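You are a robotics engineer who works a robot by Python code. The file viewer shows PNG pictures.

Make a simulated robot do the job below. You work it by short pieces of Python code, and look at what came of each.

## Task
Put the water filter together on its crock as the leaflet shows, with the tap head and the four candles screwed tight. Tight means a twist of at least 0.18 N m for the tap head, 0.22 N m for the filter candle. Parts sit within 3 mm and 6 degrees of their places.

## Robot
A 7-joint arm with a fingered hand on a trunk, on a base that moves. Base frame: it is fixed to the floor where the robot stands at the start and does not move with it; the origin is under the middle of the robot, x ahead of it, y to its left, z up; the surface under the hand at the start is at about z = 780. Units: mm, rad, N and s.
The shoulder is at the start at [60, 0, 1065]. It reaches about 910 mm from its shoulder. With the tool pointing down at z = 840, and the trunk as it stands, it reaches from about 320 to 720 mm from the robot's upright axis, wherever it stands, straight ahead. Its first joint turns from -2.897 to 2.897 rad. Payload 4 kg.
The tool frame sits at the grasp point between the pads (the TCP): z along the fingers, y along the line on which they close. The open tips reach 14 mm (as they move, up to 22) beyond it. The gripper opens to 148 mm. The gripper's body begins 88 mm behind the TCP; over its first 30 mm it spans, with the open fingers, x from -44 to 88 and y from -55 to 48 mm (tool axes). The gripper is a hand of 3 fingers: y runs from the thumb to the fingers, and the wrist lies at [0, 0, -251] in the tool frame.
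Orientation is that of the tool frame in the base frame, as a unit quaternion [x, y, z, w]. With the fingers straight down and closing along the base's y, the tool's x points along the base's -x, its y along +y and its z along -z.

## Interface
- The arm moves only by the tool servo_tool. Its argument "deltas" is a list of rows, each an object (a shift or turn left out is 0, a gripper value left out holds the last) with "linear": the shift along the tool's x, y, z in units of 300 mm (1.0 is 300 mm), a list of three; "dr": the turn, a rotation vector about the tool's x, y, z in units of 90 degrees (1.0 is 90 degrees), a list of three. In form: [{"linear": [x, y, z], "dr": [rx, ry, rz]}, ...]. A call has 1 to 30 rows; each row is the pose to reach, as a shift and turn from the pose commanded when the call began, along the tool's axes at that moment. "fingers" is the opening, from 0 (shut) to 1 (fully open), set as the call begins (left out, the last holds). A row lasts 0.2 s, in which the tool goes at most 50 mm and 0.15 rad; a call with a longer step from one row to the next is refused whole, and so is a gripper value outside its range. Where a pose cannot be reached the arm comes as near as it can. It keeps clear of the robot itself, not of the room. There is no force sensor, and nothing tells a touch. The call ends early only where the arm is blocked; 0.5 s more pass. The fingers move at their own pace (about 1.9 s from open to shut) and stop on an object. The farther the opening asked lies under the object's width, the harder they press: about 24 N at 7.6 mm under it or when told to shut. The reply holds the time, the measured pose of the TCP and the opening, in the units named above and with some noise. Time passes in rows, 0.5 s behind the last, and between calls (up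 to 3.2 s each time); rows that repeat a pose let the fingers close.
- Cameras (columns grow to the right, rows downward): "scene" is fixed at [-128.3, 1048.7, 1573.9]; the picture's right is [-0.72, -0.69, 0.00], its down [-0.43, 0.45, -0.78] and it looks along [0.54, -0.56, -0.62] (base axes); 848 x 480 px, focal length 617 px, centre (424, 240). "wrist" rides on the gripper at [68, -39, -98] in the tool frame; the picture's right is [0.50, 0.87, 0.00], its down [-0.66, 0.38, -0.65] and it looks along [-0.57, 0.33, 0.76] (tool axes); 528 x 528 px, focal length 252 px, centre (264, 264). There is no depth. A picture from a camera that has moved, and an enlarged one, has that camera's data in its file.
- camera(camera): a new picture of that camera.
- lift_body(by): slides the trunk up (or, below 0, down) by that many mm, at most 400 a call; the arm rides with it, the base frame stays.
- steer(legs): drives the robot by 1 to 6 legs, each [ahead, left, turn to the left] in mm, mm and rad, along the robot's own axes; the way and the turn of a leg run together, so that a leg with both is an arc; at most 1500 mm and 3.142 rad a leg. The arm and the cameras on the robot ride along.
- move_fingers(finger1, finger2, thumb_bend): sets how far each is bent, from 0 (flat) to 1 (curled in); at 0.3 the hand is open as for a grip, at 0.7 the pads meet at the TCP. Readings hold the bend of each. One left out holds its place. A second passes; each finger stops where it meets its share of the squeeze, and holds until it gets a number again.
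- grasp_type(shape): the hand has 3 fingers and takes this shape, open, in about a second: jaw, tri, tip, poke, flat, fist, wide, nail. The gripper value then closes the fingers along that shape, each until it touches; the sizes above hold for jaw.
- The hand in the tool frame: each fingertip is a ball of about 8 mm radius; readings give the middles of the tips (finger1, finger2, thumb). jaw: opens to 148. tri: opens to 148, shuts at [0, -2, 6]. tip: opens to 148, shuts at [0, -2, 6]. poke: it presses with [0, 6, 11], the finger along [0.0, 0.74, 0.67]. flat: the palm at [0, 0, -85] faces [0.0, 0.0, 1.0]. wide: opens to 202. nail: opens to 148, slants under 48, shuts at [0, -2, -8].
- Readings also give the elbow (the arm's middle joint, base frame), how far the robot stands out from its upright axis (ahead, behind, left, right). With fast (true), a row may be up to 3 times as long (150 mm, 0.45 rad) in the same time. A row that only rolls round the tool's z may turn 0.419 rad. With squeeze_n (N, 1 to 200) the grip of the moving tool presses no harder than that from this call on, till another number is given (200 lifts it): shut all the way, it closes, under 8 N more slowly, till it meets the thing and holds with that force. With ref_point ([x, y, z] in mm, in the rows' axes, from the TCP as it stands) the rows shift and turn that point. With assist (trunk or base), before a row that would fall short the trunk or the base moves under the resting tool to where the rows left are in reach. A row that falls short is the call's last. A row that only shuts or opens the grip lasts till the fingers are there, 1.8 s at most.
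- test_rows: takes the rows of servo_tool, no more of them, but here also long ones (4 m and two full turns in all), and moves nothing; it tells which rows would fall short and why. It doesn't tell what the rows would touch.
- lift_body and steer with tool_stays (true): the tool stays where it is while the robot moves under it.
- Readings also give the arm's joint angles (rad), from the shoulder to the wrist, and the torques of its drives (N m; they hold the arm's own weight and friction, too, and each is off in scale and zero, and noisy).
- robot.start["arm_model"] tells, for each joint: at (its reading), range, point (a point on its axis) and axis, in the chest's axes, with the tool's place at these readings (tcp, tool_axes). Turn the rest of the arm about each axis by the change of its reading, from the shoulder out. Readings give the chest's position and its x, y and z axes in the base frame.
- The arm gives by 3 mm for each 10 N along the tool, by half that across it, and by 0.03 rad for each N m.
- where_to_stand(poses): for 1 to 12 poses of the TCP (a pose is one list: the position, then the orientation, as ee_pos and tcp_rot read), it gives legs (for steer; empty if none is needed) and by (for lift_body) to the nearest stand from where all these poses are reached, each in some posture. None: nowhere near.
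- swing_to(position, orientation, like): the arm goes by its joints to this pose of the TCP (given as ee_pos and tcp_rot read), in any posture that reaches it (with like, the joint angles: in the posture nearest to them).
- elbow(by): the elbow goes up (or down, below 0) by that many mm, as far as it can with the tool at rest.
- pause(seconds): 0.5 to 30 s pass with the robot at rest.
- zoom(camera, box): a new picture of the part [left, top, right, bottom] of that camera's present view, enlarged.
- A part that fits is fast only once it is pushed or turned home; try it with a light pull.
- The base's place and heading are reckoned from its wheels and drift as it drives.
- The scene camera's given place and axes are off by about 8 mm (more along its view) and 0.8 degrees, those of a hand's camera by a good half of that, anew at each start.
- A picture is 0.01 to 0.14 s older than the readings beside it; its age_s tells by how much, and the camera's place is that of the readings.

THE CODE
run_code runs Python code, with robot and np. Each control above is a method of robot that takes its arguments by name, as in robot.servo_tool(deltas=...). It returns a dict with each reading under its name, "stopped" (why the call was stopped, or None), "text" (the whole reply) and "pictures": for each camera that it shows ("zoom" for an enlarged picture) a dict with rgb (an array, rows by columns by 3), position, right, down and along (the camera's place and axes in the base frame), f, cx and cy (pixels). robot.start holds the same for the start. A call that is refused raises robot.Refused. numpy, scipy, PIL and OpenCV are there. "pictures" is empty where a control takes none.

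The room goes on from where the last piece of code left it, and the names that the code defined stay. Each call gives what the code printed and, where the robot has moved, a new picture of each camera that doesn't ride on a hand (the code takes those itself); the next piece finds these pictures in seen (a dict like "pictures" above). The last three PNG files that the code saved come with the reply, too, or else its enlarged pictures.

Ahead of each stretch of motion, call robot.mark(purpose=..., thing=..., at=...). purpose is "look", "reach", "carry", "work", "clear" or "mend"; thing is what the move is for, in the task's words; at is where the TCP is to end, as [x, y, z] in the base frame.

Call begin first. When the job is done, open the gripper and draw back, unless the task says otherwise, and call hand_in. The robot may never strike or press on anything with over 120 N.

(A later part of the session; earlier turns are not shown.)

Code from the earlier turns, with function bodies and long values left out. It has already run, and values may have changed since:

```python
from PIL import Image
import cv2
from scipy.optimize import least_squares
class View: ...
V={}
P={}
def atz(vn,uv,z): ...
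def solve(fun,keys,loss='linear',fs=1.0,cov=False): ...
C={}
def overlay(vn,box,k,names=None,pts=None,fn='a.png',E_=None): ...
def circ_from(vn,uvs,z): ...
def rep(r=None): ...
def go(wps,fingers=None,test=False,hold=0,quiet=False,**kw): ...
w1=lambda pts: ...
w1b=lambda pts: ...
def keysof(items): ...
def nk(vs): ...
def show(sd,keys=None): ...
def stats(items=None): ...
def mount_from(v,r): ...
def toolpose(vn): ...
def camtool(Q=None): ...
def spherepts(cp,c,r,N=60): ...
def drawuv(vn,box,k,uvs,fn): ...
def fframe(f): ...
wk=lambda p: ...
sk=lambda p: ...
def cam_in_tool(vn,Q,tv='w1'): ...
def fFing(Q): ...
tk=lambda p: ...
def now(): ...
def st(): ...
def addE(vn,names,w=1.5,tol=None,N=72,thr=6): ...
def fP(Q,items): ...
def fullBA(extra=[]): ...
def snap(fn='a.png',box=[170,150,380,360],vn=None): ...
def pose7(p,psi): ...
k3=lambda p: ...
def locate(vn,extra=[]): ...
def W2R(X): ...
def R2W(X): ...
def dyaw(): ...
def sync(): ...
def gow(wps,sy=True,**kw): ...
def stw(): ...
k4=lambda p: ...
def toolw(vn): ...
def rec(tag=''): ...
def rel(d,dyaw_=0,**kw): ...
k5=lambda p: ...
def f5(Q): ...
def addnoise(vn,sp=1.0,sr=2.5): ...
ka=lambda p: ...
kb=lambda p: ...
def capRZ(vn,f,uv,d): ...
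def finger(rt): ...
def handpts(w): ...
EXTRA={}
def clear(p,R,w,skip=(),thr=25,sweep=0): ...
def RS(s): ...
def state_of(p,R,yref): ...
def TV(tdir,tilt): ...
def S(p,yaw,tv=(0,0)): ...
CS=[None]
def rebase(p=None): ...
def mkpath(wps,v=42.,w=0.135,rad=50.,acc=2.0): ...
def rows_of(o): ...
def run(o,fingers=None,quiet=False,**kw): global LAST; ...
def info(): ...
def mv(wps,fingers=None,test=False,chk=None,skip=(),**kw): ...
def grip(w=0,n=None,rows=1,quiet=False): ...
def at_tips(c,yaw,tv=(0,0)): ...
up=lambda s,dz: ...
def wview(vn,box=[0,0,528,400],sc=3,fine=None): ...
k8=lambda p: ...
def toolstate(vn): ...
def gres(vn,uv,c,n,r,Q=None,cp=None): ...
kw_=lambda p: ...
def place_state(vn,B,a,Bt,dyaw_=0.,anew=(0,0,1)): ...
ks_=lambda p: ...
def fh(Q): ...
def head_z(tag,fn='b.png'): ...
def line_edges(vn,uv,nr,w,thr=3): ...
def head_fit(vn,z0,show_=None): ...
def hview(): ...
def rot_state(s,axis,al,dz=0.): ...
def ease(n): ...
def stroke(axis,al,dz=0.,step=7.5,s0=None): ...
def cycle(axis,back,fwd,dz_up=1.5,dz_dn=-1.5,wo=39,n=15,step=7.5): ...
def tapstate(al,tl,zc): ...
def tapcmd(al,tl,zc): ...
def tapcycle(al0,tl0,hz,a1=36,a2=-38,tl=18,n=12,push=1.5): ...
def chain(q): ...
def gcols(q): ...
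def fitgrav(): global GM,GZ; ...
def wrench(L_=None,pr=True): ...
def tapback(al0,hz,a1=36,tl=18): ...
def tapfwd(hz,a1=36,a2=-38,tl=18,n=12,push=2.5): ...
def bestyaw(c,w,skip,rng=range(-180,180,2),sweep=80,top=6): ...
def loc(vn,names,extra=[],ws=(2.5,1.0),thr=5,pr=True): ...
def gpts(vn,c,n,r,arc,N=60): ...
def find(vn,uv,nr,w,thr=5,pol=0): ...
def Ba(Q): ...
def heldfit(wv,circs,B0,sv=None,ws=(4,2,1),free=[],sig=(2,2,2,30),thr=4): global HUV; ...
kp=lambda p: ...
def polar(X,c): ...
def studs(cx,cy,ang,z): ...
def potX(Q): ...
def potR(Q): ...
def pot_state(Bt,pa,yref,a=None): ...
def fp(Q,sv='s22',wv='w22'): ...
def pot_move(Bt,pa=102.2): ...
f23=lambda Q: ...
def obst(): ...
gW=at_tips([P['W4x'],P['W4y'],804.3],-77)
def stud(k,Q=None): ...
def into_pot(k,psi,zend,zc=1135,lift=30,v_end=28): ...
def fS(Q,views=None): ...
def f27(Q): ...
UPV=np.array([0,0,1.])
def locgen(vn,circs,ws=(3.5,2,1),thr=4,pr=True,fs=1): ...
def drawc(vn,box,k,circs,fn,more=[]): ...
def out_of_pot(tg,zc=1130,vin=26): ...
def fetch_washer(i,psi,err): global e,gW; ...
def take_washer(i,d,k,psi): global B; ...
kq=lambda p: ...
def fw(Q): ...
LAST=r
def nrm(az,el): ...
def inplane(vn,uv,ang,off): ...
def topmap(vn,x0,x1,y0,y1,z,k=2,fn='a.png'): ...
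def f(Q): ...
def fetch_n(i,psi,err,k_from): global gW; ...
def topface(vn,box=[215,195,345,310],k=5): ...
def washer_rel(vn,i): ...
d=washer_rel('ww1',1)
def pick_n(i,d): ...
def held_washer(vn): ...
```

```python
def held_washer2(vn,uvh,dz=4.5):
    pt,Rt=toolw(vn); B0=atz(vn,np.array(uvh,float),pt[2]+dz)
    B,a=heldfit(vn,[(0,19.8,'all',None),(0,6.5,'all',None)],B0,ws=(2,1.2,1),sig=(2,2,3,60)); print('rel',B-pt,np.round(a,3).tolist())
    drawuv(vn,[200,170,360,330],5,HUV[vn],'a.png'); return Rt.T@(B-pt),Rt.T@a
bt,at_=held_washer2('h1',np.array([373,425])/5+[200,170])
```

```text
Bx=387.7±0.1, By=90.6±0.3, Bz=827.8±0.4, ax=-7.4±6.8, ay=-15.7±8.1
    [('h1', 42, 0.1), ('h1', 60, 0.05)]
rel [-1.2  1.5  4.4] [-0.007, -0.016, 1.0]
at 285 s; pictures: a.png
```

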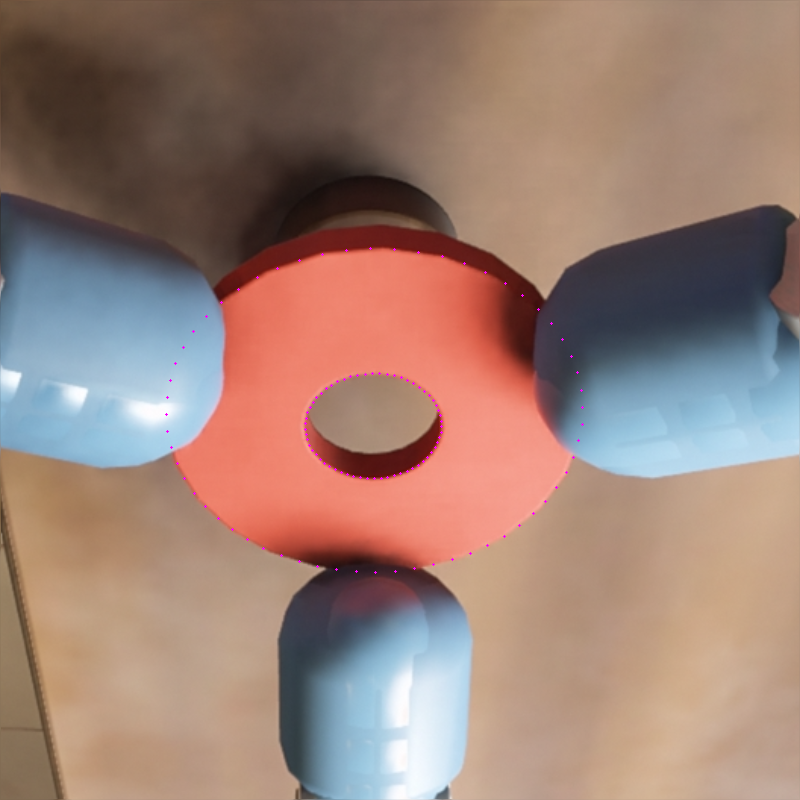

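```python
def carry_n(k,psi,bt,err=np.array([-0.7,-0.6,-0.3])):
    st_=stud(k); ang=57+90*k+180; tv=TV(ang,4); inw=np.array([np.cos(np.radians(ang)),np.sin(np.radians(ang)),0])
    e_=S([0,0,0],psi,tv); e_[:3]=st_+[0,0,7.5]-RS(e_)@bt-err; s0_=CS[0]
    wps=[(S([s0_[0]+5,s0_[1]+15,950],s0_[3]),30),S([425,430,1125],(psi+s0_[3])/2,tv/2),S(np.r_[e_[:2]+inw[:2]*14,1135],psi,tv),(S(np.r_[e_[:2]+inw[:2]*8,985],psi,tv),26),(e_,10)]
    o=mv(wps,test=True,chk=70,rad=[60,90,25,14],skip=['floor','board']); run(o); wrench()
    vn=f'wp{k}'; wview(vn,[0,0,528,400],2.5,fine=[225,200,330,300])
    overlay(vn,[0,0,528,400],2.0,fn='b.png',names=[],pts=[stud(j) for j in range(4)]); overlay(vn,[220,190,340,310],7,fn='a.png',names=[],pts=[stud(k)])
    return vn
vn=carry_n(0,-33,bt)
```

```text
rows 33 clear {'pot': (0.5, 'f20', [450.0, 823.0, 957.0]), 'hd00': (10.2, 'f10', [450.0, 823.0, 957.0])}
every row is in reach
fingertips at the last pose, as now bent (base frame): [[434.0, 852.0, 966.0], [469.0, 830.0, 965.0], [432.0, 809.0, 963.0]]
t 292.0 cmd [449.9 823.2 956.7 -33.    3.4  -2.2] cam-cmd [-1.4  0.9  1.4 -0.1 -0.4 -0.1] ee-cmd [-0.8 -0.7  0.9] w 32.4
    q [-0.9, 0.83, -0.11, 1.29, 0.11, 0.96, -0.22] tq [0.45, -19.33, -0.11, -6.05, -0.09, -0.05, 0.03]
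   load by hand: F [ 0.8  1.  -0.1] M [-0.25, 0.18, -0.02] res [0.05, 0.29, 0.07, -0.28, -0.02, -0.0, 0.03]
at 292 s; pictures: scene, b.png, a.png
```

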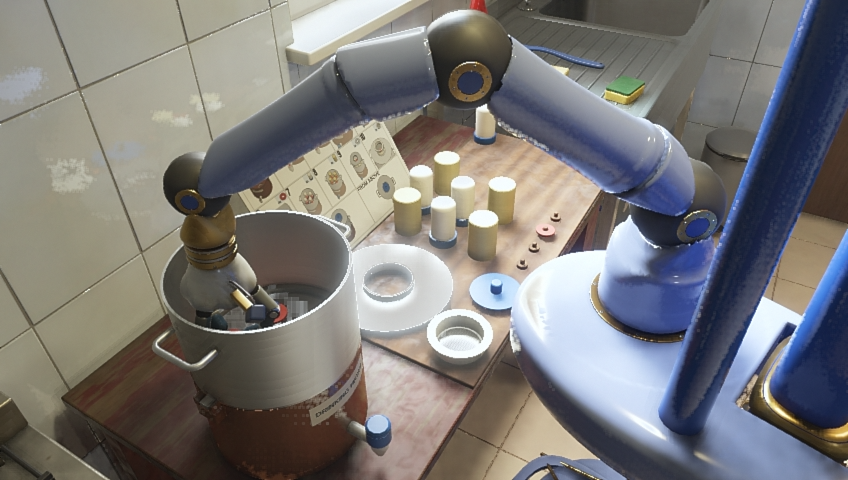

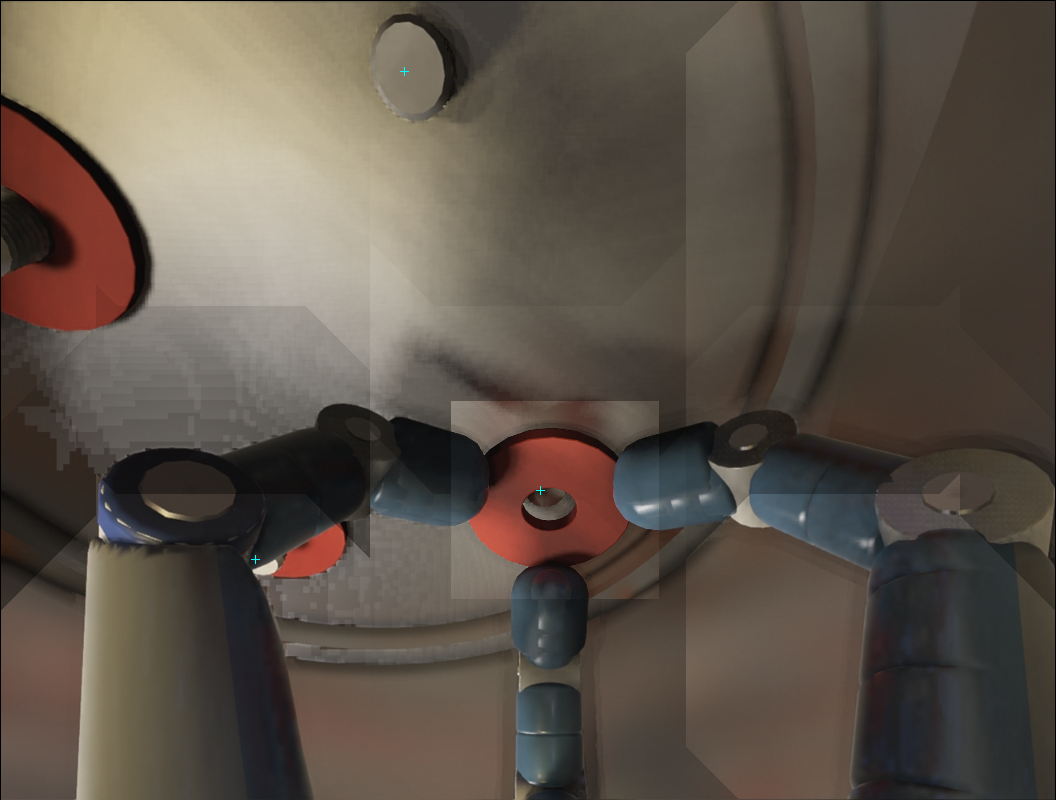

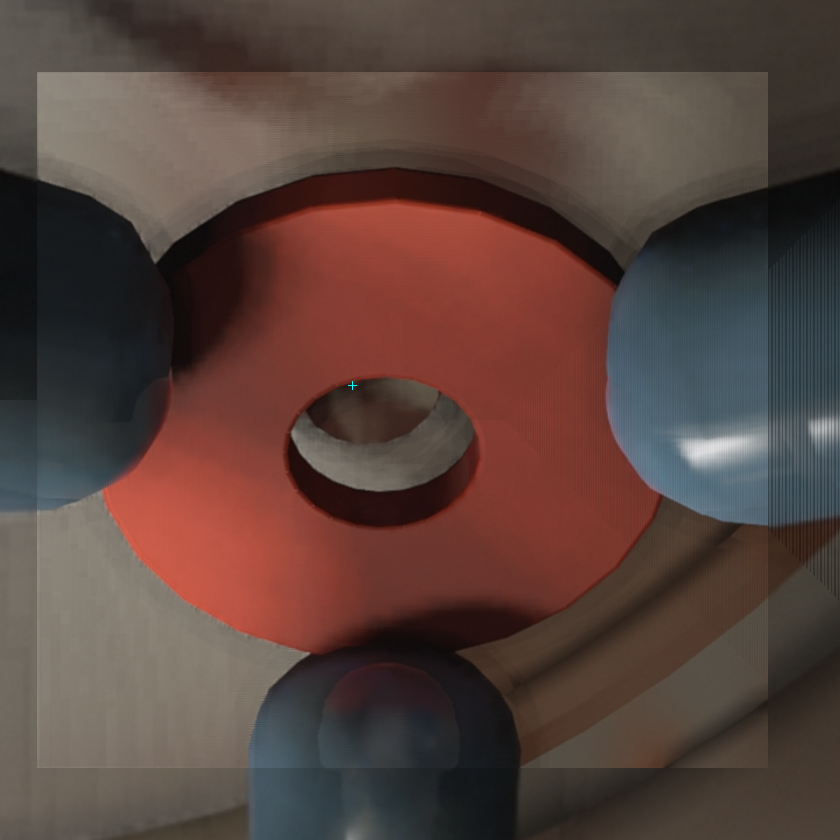

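```python
def fit_hover(vn,k,uvs,others,uvh):
    def f(Q): return np.concatenate([gres(vn,uvs,stud(k),UPV,4.95,Q)/0.3]+[gres(vn,u,stud(j),UPV,5.0,Q)/1.0 for j,u in others])
    sd=solve(f,nk([vn])); show(sd); print(f(P).round(1)); pt,Rt=toolw(vn)
    B,a=heldfit(vn,[(0,19.8,'all',None),(0,6.5,'all',None)],atz(vn,np.array(uvh,float),pt[2]+4.5),ws=(2,1.2,1),sig=(2,2,3,80)); d=stud(k)-(B-4*a); print('B',B,'a',np.round(a,3).tolist(),'stud-bottom',d)
    drawc(vn,[220,190,340,310],6,[(stud(k),4.9,'all')],'a.png',more=HUV[vn]); return d
d=fit_hover(vn,0,np.array([(306,408),(330,435),(370,445),(410,433),(439,402)])/7+[220,190],[(1,np.array([(374,60),(405,19),(445,70),(418,117)])/2)],np.array([382,451])/7+[220,190])
assert np.hypot(*d[:2])<2.5
mv([(CS[0]+[d[0],d[1],d[2]+0.5,0,0,0],3),(CS[0]+[d[0],d[1],d[2]-9,0,0,0],4)],rad=2); w=wrench()
snap('b.png',[200,170,360,330],'tmp')
```

```text
wp0_x=0.2±0.3, wp0_y=-1.0±0.3, wp0_z=-1.1±0.3, wp0_rx=-0.6±2.4, wp0_ry=-0.1±2.4, wp0_rz=-2.6±1.9
[-0.3 -0.2  0.2 -0.2  0.5  0.8  0.9 -0.4  1.4]
Bx=446.6±0.4, By=821.8±0.1, Bz=961.0±0.4, ax=-34.3±9.2, ay=-56.0±7.1
    [('wp0', 39, 0.12), ('wp0', 59, 0.06)]
B [446.6 821.8 961. ] a [-0.034, -0.056, 0.998] stud-bottom [ 0.6 -0.5 -3.9]
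t 293.5 cmd [450.5 822.7 943.8 -33.    3.4  -2.2] cam-cmd [-0.8  1.2 -0.1 -0.  -0.3  0. ] ee-cmd [-0.8 -2.1  0.5] w 32.9
    q [-0.9, 0.85, -0.11, 1.3, 0.11, 0.93, -0.23] tq [1.34, -18.95, -1.15, -5.02, -0.42, 0.22, 0.07]
   load by hand: F [ 0.6 -1.7 -0.8] M [-0.08, 0.01, -0.07] res [0.94, 0.8, -0.99, 0.68, -0.35, 0.26, 0.07]
at 293 s; pictures: scene, a.png, b.png
```

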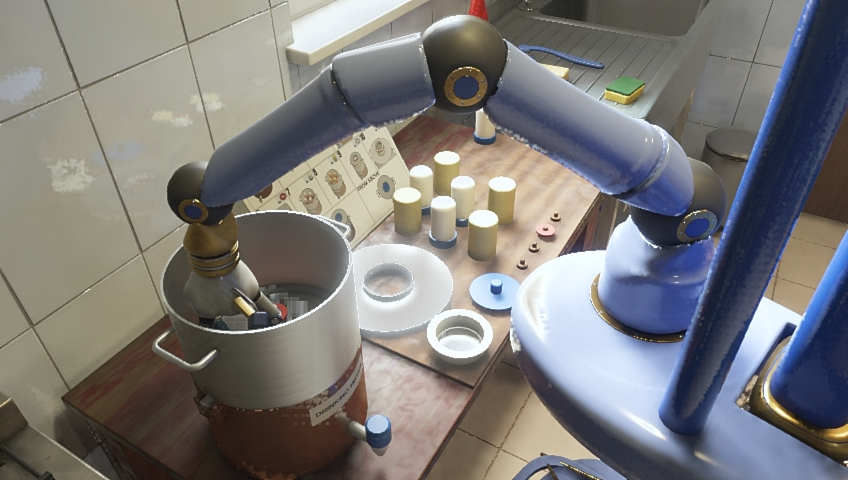

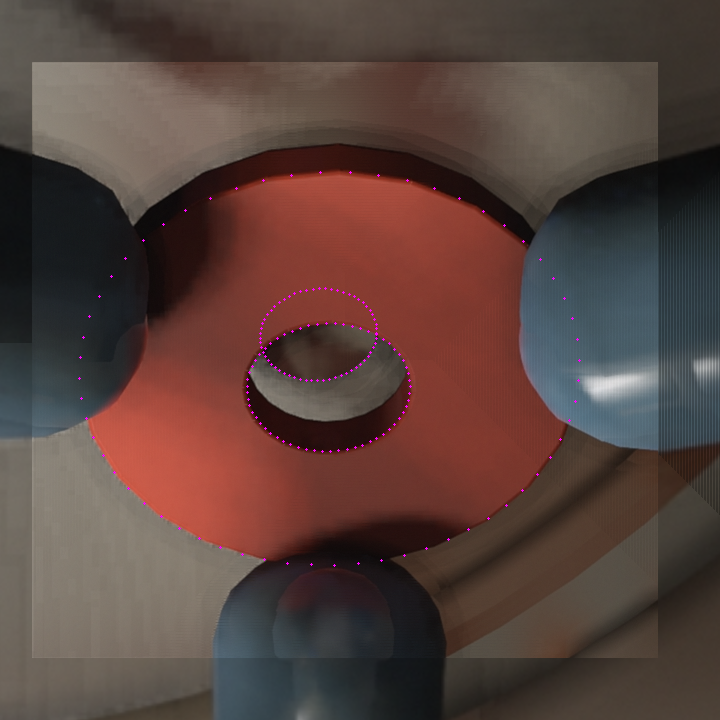

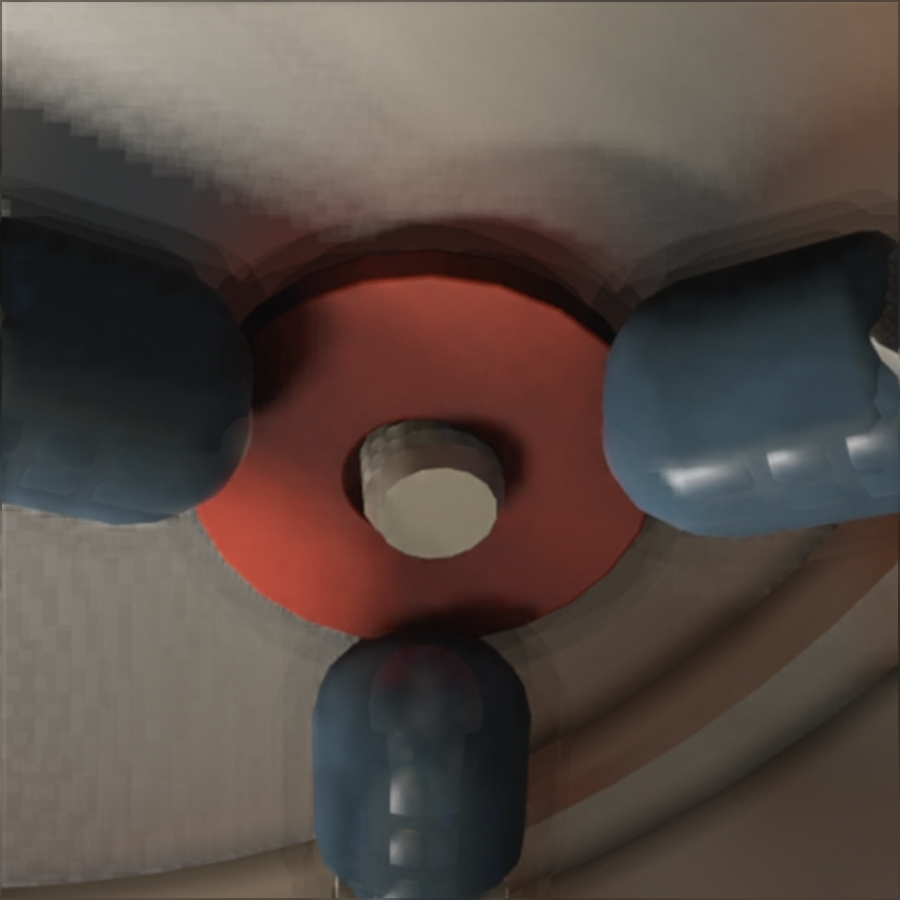

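```python
robot.mark(purpose='clear',thing='washer',at=CS[0][:3].round().tolist())
grip(44,quiet=True); wrench()
snap('b.png',[180,150,380,350],'wp0c')
def fetch_n(i,psi,err):
    global gW
    gW=S([P[f'W{i}x'],P[f'W{i}y'],797.5],psi); s0_=CS[0]; inw=np.r_[P['Qx']-s0_[0],P['Qy']-s0_[1],0]; inw/=np.linalg.norm(inw)
    robot.mark(purpose='reach',thing='washer',at=gW[:3].round().tolist())
    tg=up(gW-err,5)
    wps=[(S(s0_[:3]+inw*4+[0,0,22],s0_[3],s0_[4:]),16),S(np.r_[s0_[:2]+inw[:2]*14,1130],s0_[3],s0_[4:]),S([415,440,1115],(s0_[3]+psi)/2),up(tg,160),(up(tg,26),26),(tg,10)]
    o=mv(wps,test=True,chk=70,rad=[12,30,90,60,10],skip=['W'+str(i),'floor','board'])
    r=run(o,fingers=46)
    vn=f'ww{i}'; wview(vn,[190,150,370,330],3)
    Image.fromarray(V[vn].render([200,170,360,330],5)).save('a.png'); return vn
vn=fetch_n(2,-107,np.array([0.3,0.5,3.5,0,0,0]))
```

```text
load by hand: F [-0.1 -0.5  0.7] M [0.18, -0.04, 0.04] res [0.04, -0.58, -0.21, -0.16, 0.02, -0.07, -0.03]
rows 31 clear {'pot': (0.2, 'f20', [451.0, 823.0, 944.0]), 'hd00': (10.9, 'f10', [451.0, 823.0, 944.0])}
every row is in reach
fingertips at the last pose, as now bent (base frame): [[398.0, 173.0, 809.0], [383.0, 125.0, 809.0], [347.0, 162.0, 809.0]]
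t 301.5 cmd [ 375.3  146.3  799.  -107.     0.     0. ] cam-cmd [ 1.3  0.8  3.2  0.1 -0.1  0. ] ee-cmd [ 1.3 -0.3  1.9] w 47.7
    q [0.36, 0.84, -0.34, 2.03, 0.72, 0.39, -0.98] tq [0.27, -16.0, -1.27, -3.06, -0.1, 0.08, 0.0]
at 302 s; pictures: scene, b.png, a.png
```

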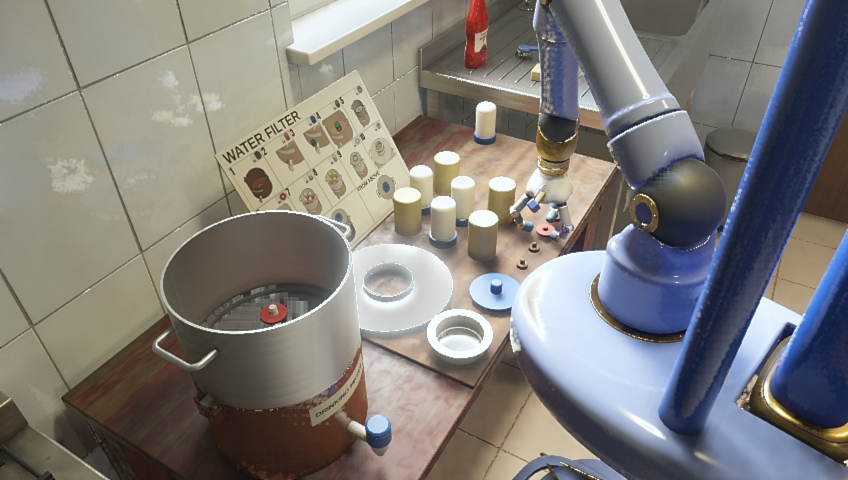

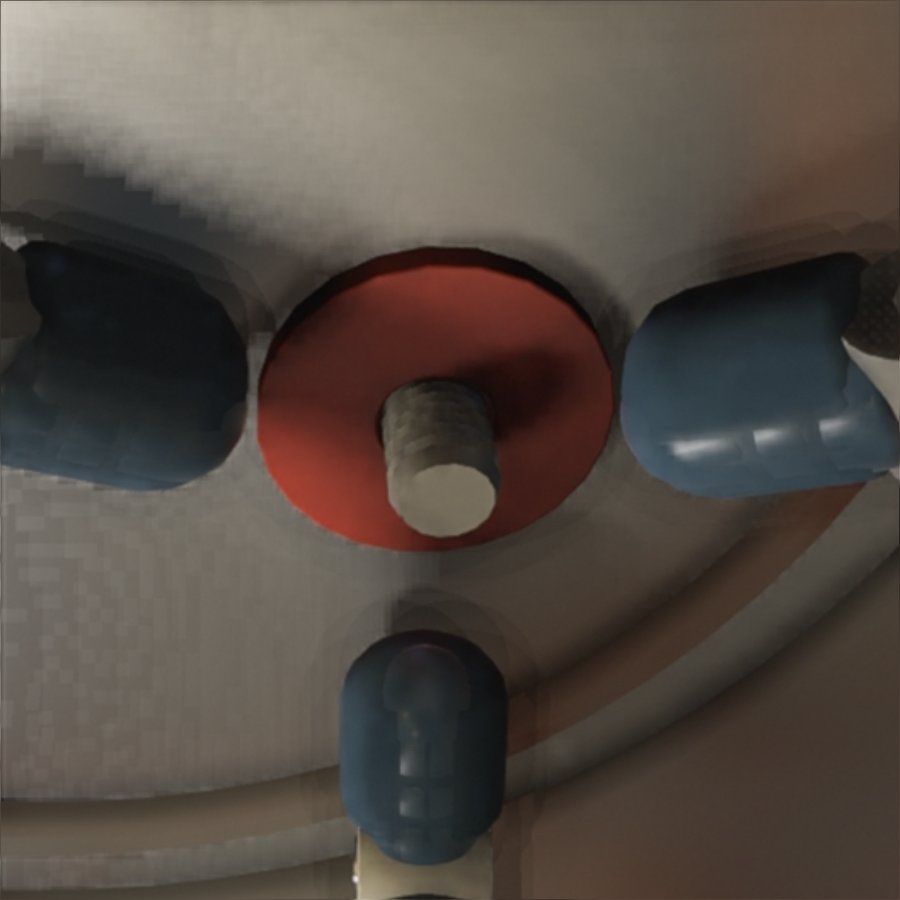

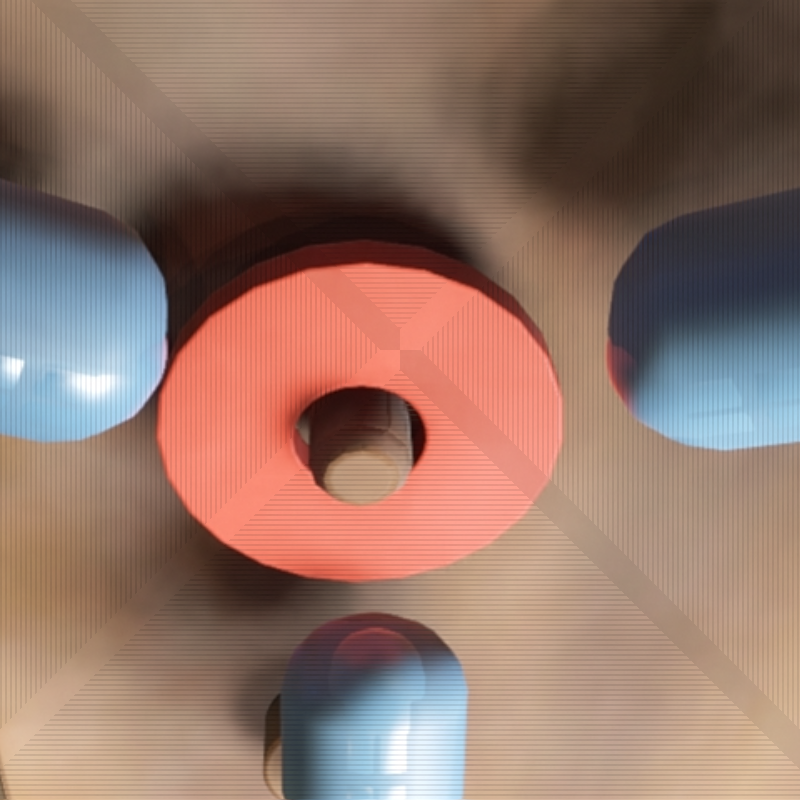

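```python
d=washer_rel(vn,2)
assert np.hypot(*d[:2])<4.5 and -5<d[2]<1
pick_n(2,d+[0,0,0.8])
robot.mark(purpose='carry',thing='washer',at=np.r_[stud(1)[:2],944].round().tolist())
mv([up(CS[0],28)],v=8); wview('h2',[200,170,360,330],3.3); Image.fromarray(V['h2'].render([200,170,360,330],5)).save('b.png')
```

```text
Fx=374.8±0.1, Fy=145.6±0.1, zF=804.8±0.2
tool - washer top [ 1.8  1.5 -2.6]
35.0 [[21.7, 11.7, -10.1], [-21.6, 11.9, -8.4], [0.9, -25.4, -8.2]]
t 305.5 cmd [ 374.1  145.1  820.8 -107.     0.     0. ] cam-cmd [-1.  -0.1  0.9  0.2 -0.1  0.1] ee-cmd [-0.7 -1.4  0.6] w 34.5
    q [0.35, 0.79, -0.38, 2.05, 0.69, 0.42, -0.96] tq [-0.02, -14.87, -1.98, -3.17, -0.14, 0.14, 0.05]
at 306 s; pictures: scene, a.png, b.png
```

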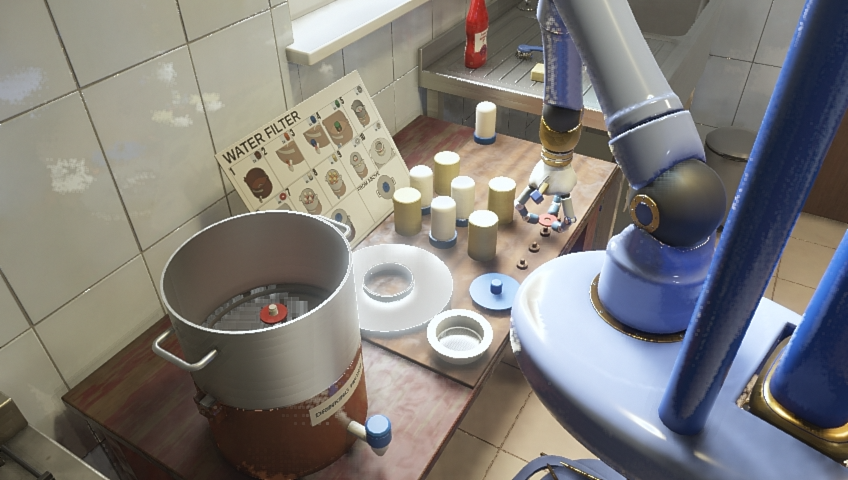

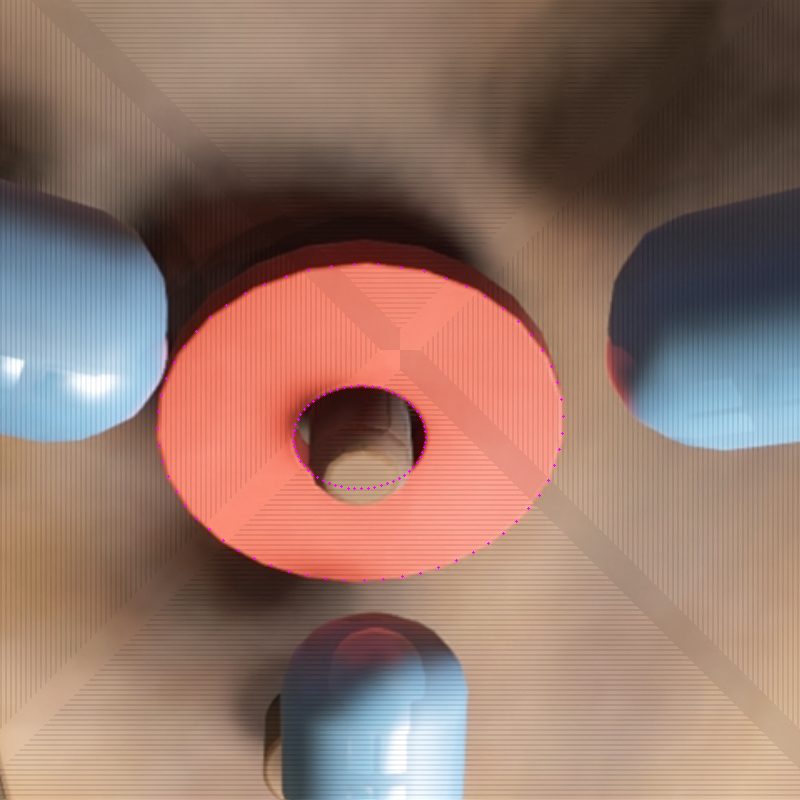

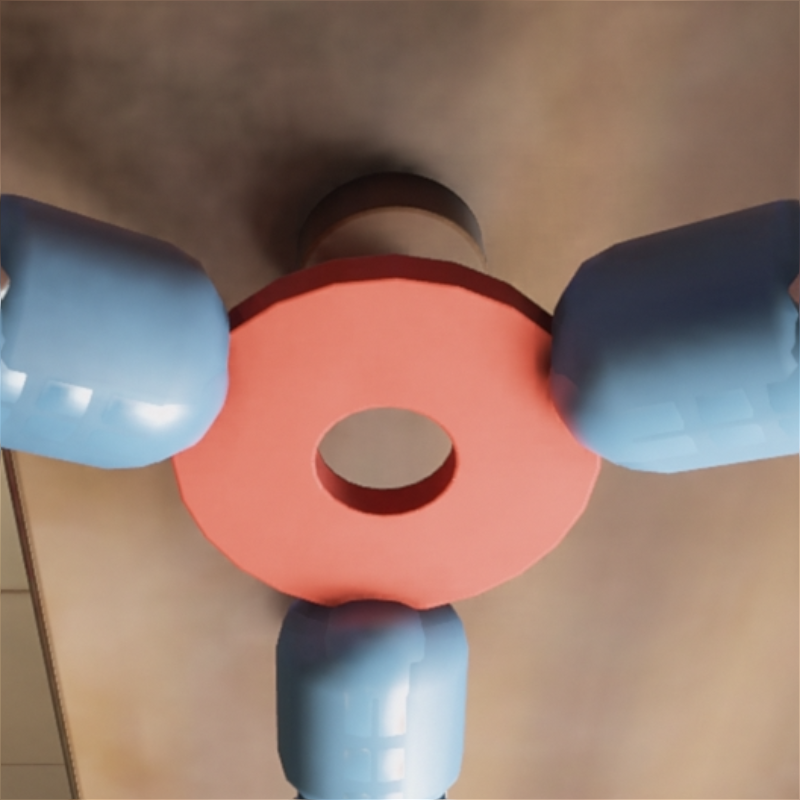

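```python
bt,at_=held_washer2('h2',np.array([387,461])/5+[200,170],dz=8)
assert abs(bt[2]+8)<3
vn=carry_n(1,-183,bt)
```

```text
Bx=373.0±0.1, By=146.2±0.3, Bz=830.8±0.3, ax=-18.7±6.3, ay=6.2±7.1
    [('h2', 45, 0.1), ('h2', 60, 0.06)]
rel [-0.1  1.3  9. ] [-0.019, 0.006, 1.0]
rows 32 clear {'pot': (0.4, 'th0', [367.0, 805.0, 952.0]), 'hd02': (7.8, 'th0', [367.0, 805.0, 952.0]), 'hd01': (13.7, 'th0', [367.0, 805.0, 952.0])}
every row is in reach
fingertips at the last pose, as now bent (base frame): [[385.0, 798.0, 959.0], [342.0, 801.0, 961.0], [364.0, 837.0, 961.0]]
t 312.7 cmd [ 366.6  805.1  952.  -183.     2.2    3.4] cam-cmd [-1.2  0.5  1.5  0.3 -0.1  0.2] ee-cmd [-0.4 -0.8  1.4] w 33.2
    q [-1.23, 0.75, -0.48, 1.56, 0.49, 0.97, 2.18] tq [0.39, -18.05, -2.09, -4.95, 0.02, -0.04, -0.08]
   load by hand: F [-0.5 -1.1  0.2] M [0.41, -0.17, 0.05] res [-0.01, -0.48, -0.18, 0.15, 0.04, -0.11, -0.08]
at 313 s; pictures: scene, b.png, a.png
```

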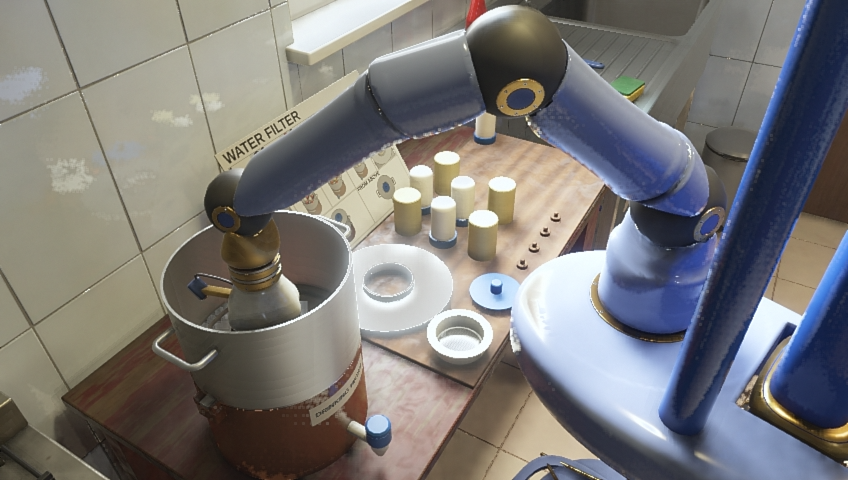

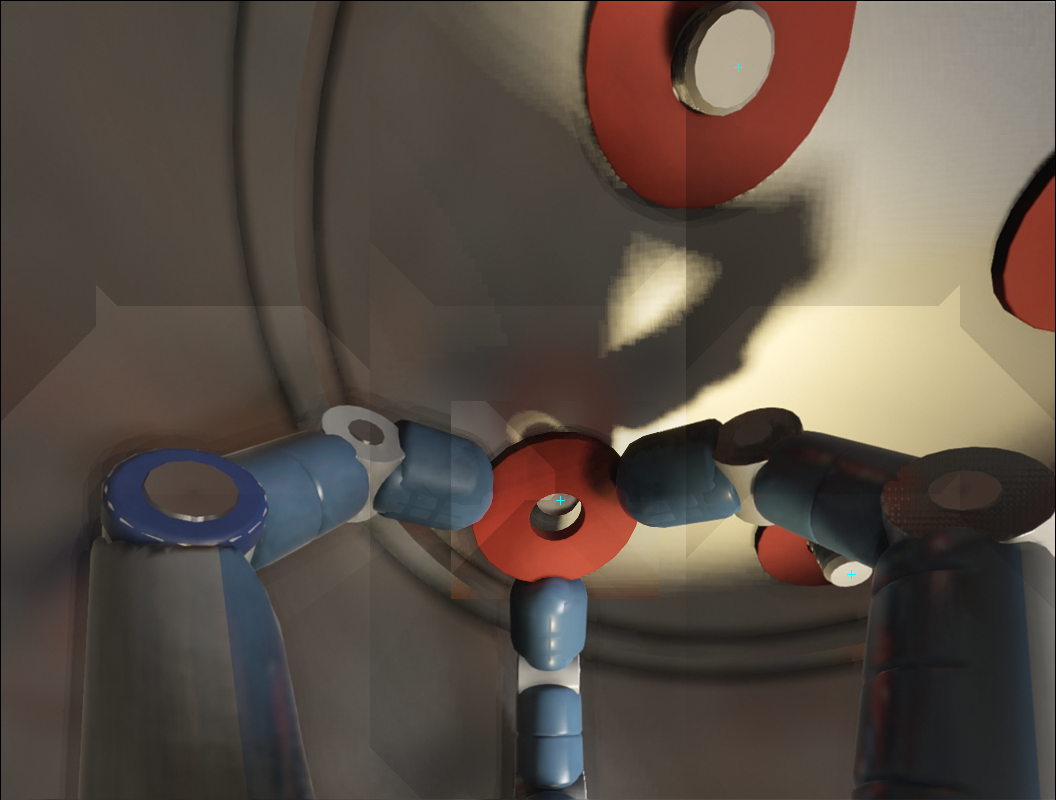

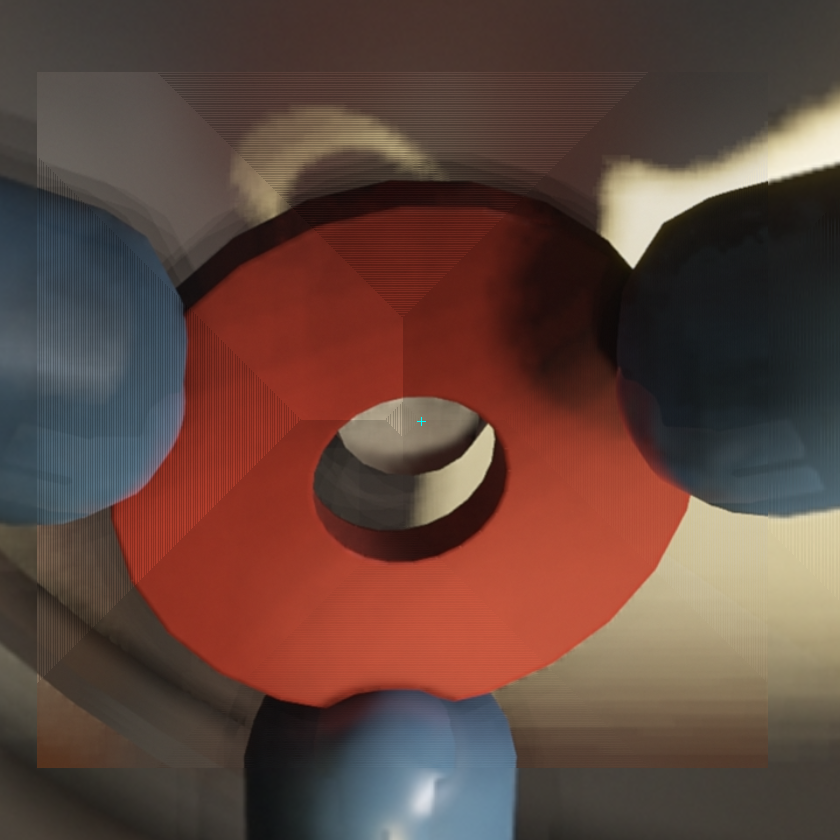

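```python
uvs=np.array([(338,432),(360,460),(400,474),(440,469),(470,450),(487,425)])/7+[220,190]
others=[(0,np.array([(690,75),(722,108),(770,45),(740,8)])/2),(2,np.array([(830,574),(846,586),(871,571)])/2)]
def f(Q): return np.concatenate([gres(vn,uvs,stud(1),UPV,4.95,Q)/0.3]+[gres(vn,u,stud(j),UPV,5.0,Q)/1.0 for j,u in others])
sd=solve(f,nk([vn])); show(sd); print(f(P).round(1)); pt,Rt=toolw(vn)
uo=np.array([(200,308),(300,238),(400,206),(500,210),(112,515),(135,583),(215,668),(320,708),(550,665),(655,570),(690,495)])/7+[220,190]
ui=np.array([(314,485),(335,432),(410,397),(480,415),(509,470),(470,540),(400,562),(335,537)])/7+[220,190]
def g(x): n=np.array([x[3],x[4],1]); return np.r_[gres(vn,uo,x[:3],n,19.8),gres(vn,ui,x[:3],n,6.6)]
s=least_squares(g,np.r_[pt+[0,0,8],0,0]); print(s.x.round(2).tolist(),g(s.x).round(1)); B=s.x[:3]; a=np.r_[s.x[3:],1]; a/=np.linalg.norm(a)
print('tilt',np.degrees(np.arccos(a[2])),'dir',np.degrees(np.arctan2(a[1],a[0])),'stud-bottom',stud(1)-(B-4*a),'rel',B-pt)
drawc(vn,[220,190,340,310],6,[(stud(1),4.9,'all')],'a.png',more=[gpts(vn,B,a,19.8,'all')[0],gpts(vn,B,a,6.5,'all')[0],gpts(vn,B-4*a,a,6.5,'all')[0]])
```

```text
wp1_x=-0.0±0.3, wp1_y=-1.2±0.2, wp1_z=-0.7±0.3, wp1_rx=-1.1±2.2, wp1_ry=-1.4±2.4, wp1_rz=-4.4±1.8
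[ 1.2  0.6 -0.1 -0.4  0.2  3.1  2.1 -0.6 -0.6  0.8  0.6  0.  -0.7]
[368.44, 804.64, 960.43, 0.23, -0.12] [-0.6 -0.2  0.3  0.1  0.4  0.  -0.1  0.   0.2  0.2 -0.1  0.   0.4 -0.
 -0.2 -0.   0.  -0.2 -0.2]
tilt 14.566672440100557 dir -27.57271633523552 stud-bottom [ 0.1 -0.5 -3.4] rel [3.1 0.  7.7]
at 313 s; pictures: a.png
```

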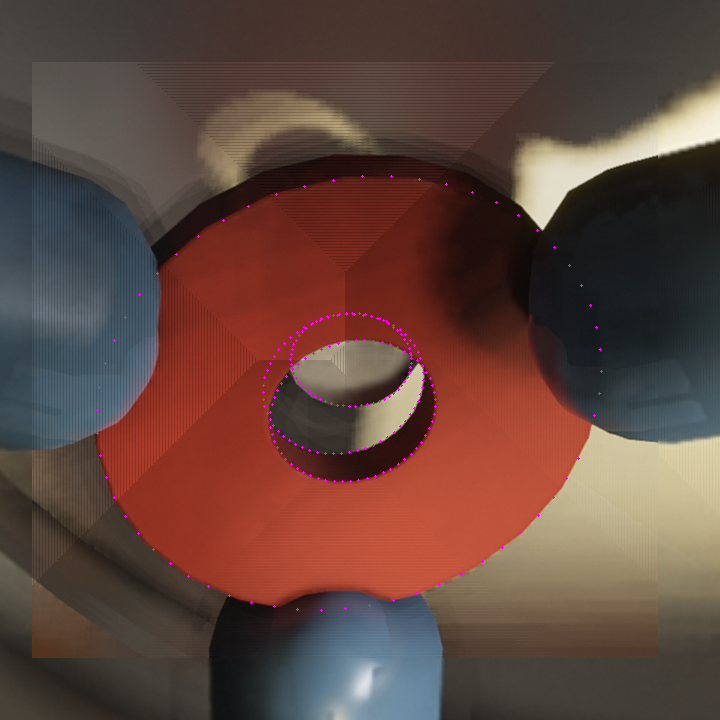

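```python
c=CS[0].copy(); c[4:]*=0.5; c[:2]+=[-0.1,-0.45]
mv([(up(c,-3),2.5),(up(c,-11),3)],rad=2); w=wrench()
snap('b.png',[200,170,360,330],'tmp')
```

```text
t 314.0 cmd [ 366.5  804.7  941.  -183.     1.1    1.7] cam-cmd [-0.3  0.9  0.5  0.3 -0.2  0.1] ee-cmd [-0.8 -0.1  0.4] w 33.5
    q [-1.25, 0.77, -0.49, 1.57, 0.47, 0.93, 2.21] tq [0.68, -18.06, -2.3, -4.99, -0.13, -0.24, 0.07]
   load by hand: F [ 0.  -0.6  0. ] M [0.18, -0.3, -0.08] res [0.28, -0.41, -0.26, 0.02, -0.08, -0.3, 0.07]
at 314 s; pictures: scene, b.png
```

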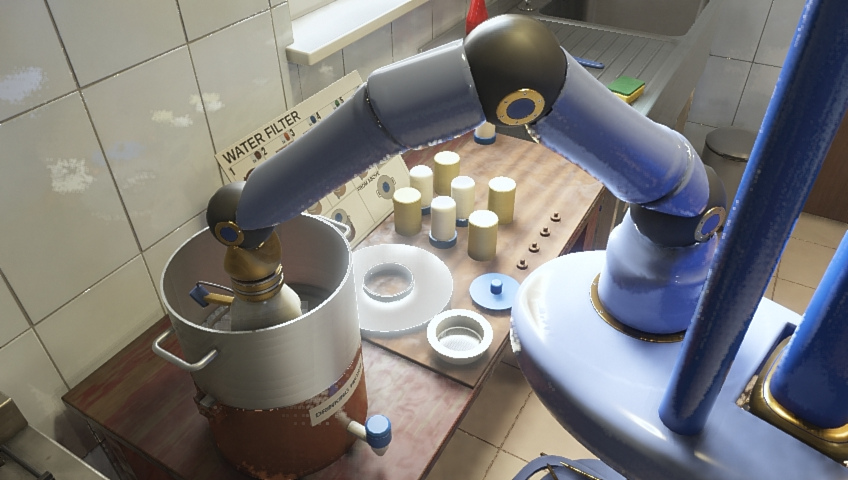

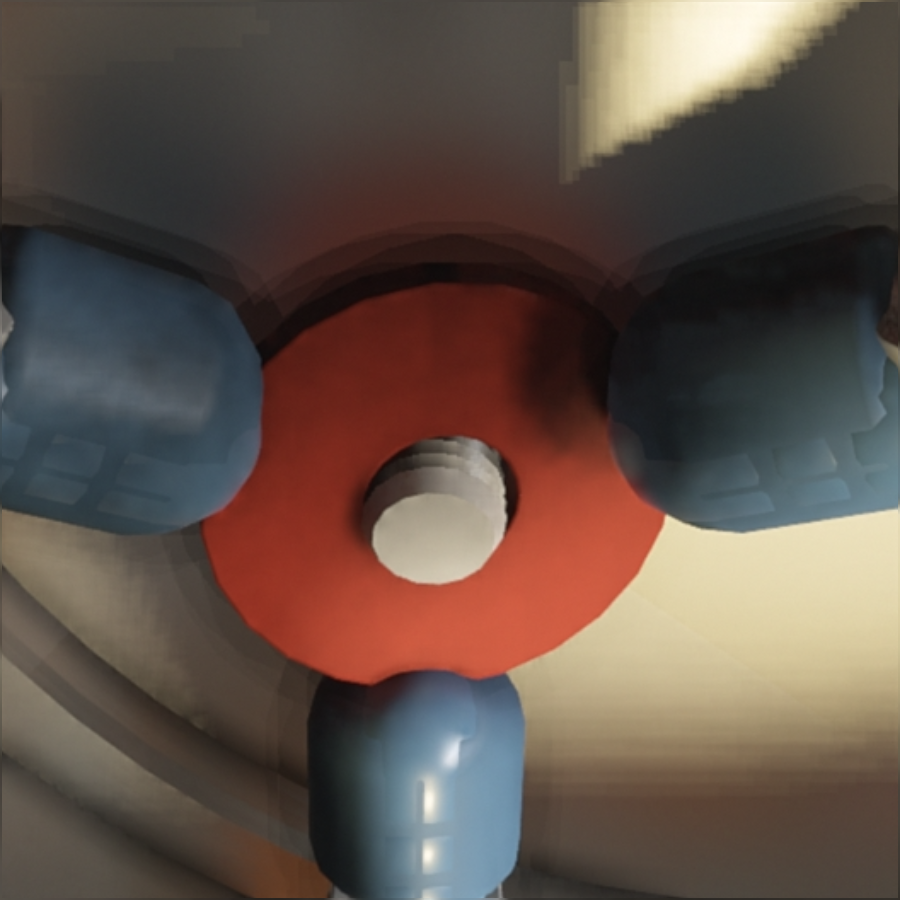

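```python
robot.mark(purpose='clear',thing='washer',at=CS[0][:3].round().tolist())
grip(44,quiet=True); wrench()
snap('b.png',[180,150,380,350],'wp1c')
V['sc1']=View('scene',1); V['sc1'].cover([385,140,525,270],6); overlay('sc1',[385,140,525,270],7,names=[n for n in C if n[:2] in('Cb','Ct','St','Sb')],fn='a.png')
print({n:C[n] for n in C if n[0]=='C'}); print({k:round(v,1) for k,v in P.items() if k[0] in 'zr' })
Image.fromarray(V['s0'].render([215,65,415,265],5)).save('c.png')
```

```text
load by hand: F [-0.7  0.7  0.3] M [-0.15, 0.26, -0.02] res [-0.44, 0.12, 0.63, -0.0, 0.23, 0.38, 0.03]
{'Cb1': ('C1x', 'C1y', 'zb', 'rCb', 'near'), 'Ct1': ('C1x', 'C1y', 'zCb', 'rCb', 'near'), 'Cb2': ('C2x', 'C2y', 'zb', 'rCb', 'near'), 'Ct2': ('C2x', 'C2y', 'zCb', 'rCb', 'near'), 'Cb3': ('C3x', 'C3y', 'zb', 'rCb', 'near'), 'Ct3': ('C3x', 'C3y', 'zCb', 'rCb', 'near'), 'Cb4': ('C4x', 'C4y', 'zb', 'rCb', 'near'), 'Ct4': ('C4x', 'C4y', 'zCb', 'rCb', 'near')}
{'zW': 805.4, 'zS': 878.9, 'zG': 858.5, 'zb': 793.2, 'rW': 19.8, 'rWh': 6.0, 'rSt': 27.1, 'rS': 28.4, 'zS2': 881.3, 'rGt': 24.0, 'zP': 942.9, 'rPo': 117.6, 'rPi': 114.5, 'zL': 804.0, 'rL': 120.5, 'zLc': 824.0, 'rLco': 48.0, 'rLci': 45.0, 'zK': 804.4, 'rK': 48.8, 'zCb': 811.0, 'rCb': 28.5, 'rC': 23.0, 'zT': 825.7, 'rTo': 55.0, 'rTi': 40.4, 'zO': 817.3, 'rO': 6.5, 'zR': 942.1, 'rRo': 117.6, 'rRi': 108.0, 'zKk': 836.0, 'r1': 52.4, 'z1': -43.2, 'r2': 40.6, 'z2': -11.4, 'zA': 851.3, 'rAo': 12.8, 'rAi': 8.5, 'zH': 821.3, 'rH': 17.8, 'rHb': 17.5, 'rG': 27.8, 'zG2': 851.4, 'rGb': 26.6, 'rt': 14.8, 'rb': 17.9, 'zAs': 836.3, 'rAs': 12.3, 'zN': 805.0, 'rNo': 33.5, 'zNf': 795.0, 'rNi': 28.5, 'zPf': 799.7, 'rPf': 104.0, 'zPs': 805.0, 'rPs': 114.6, 'zP2': 1081.4, 'zSt': 953.1, 'rsT': 4.9, 'rsB': 5.9, 'zF': 804.8}
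at 316 s; pictures: scene, b.png, a.png, c.png
```

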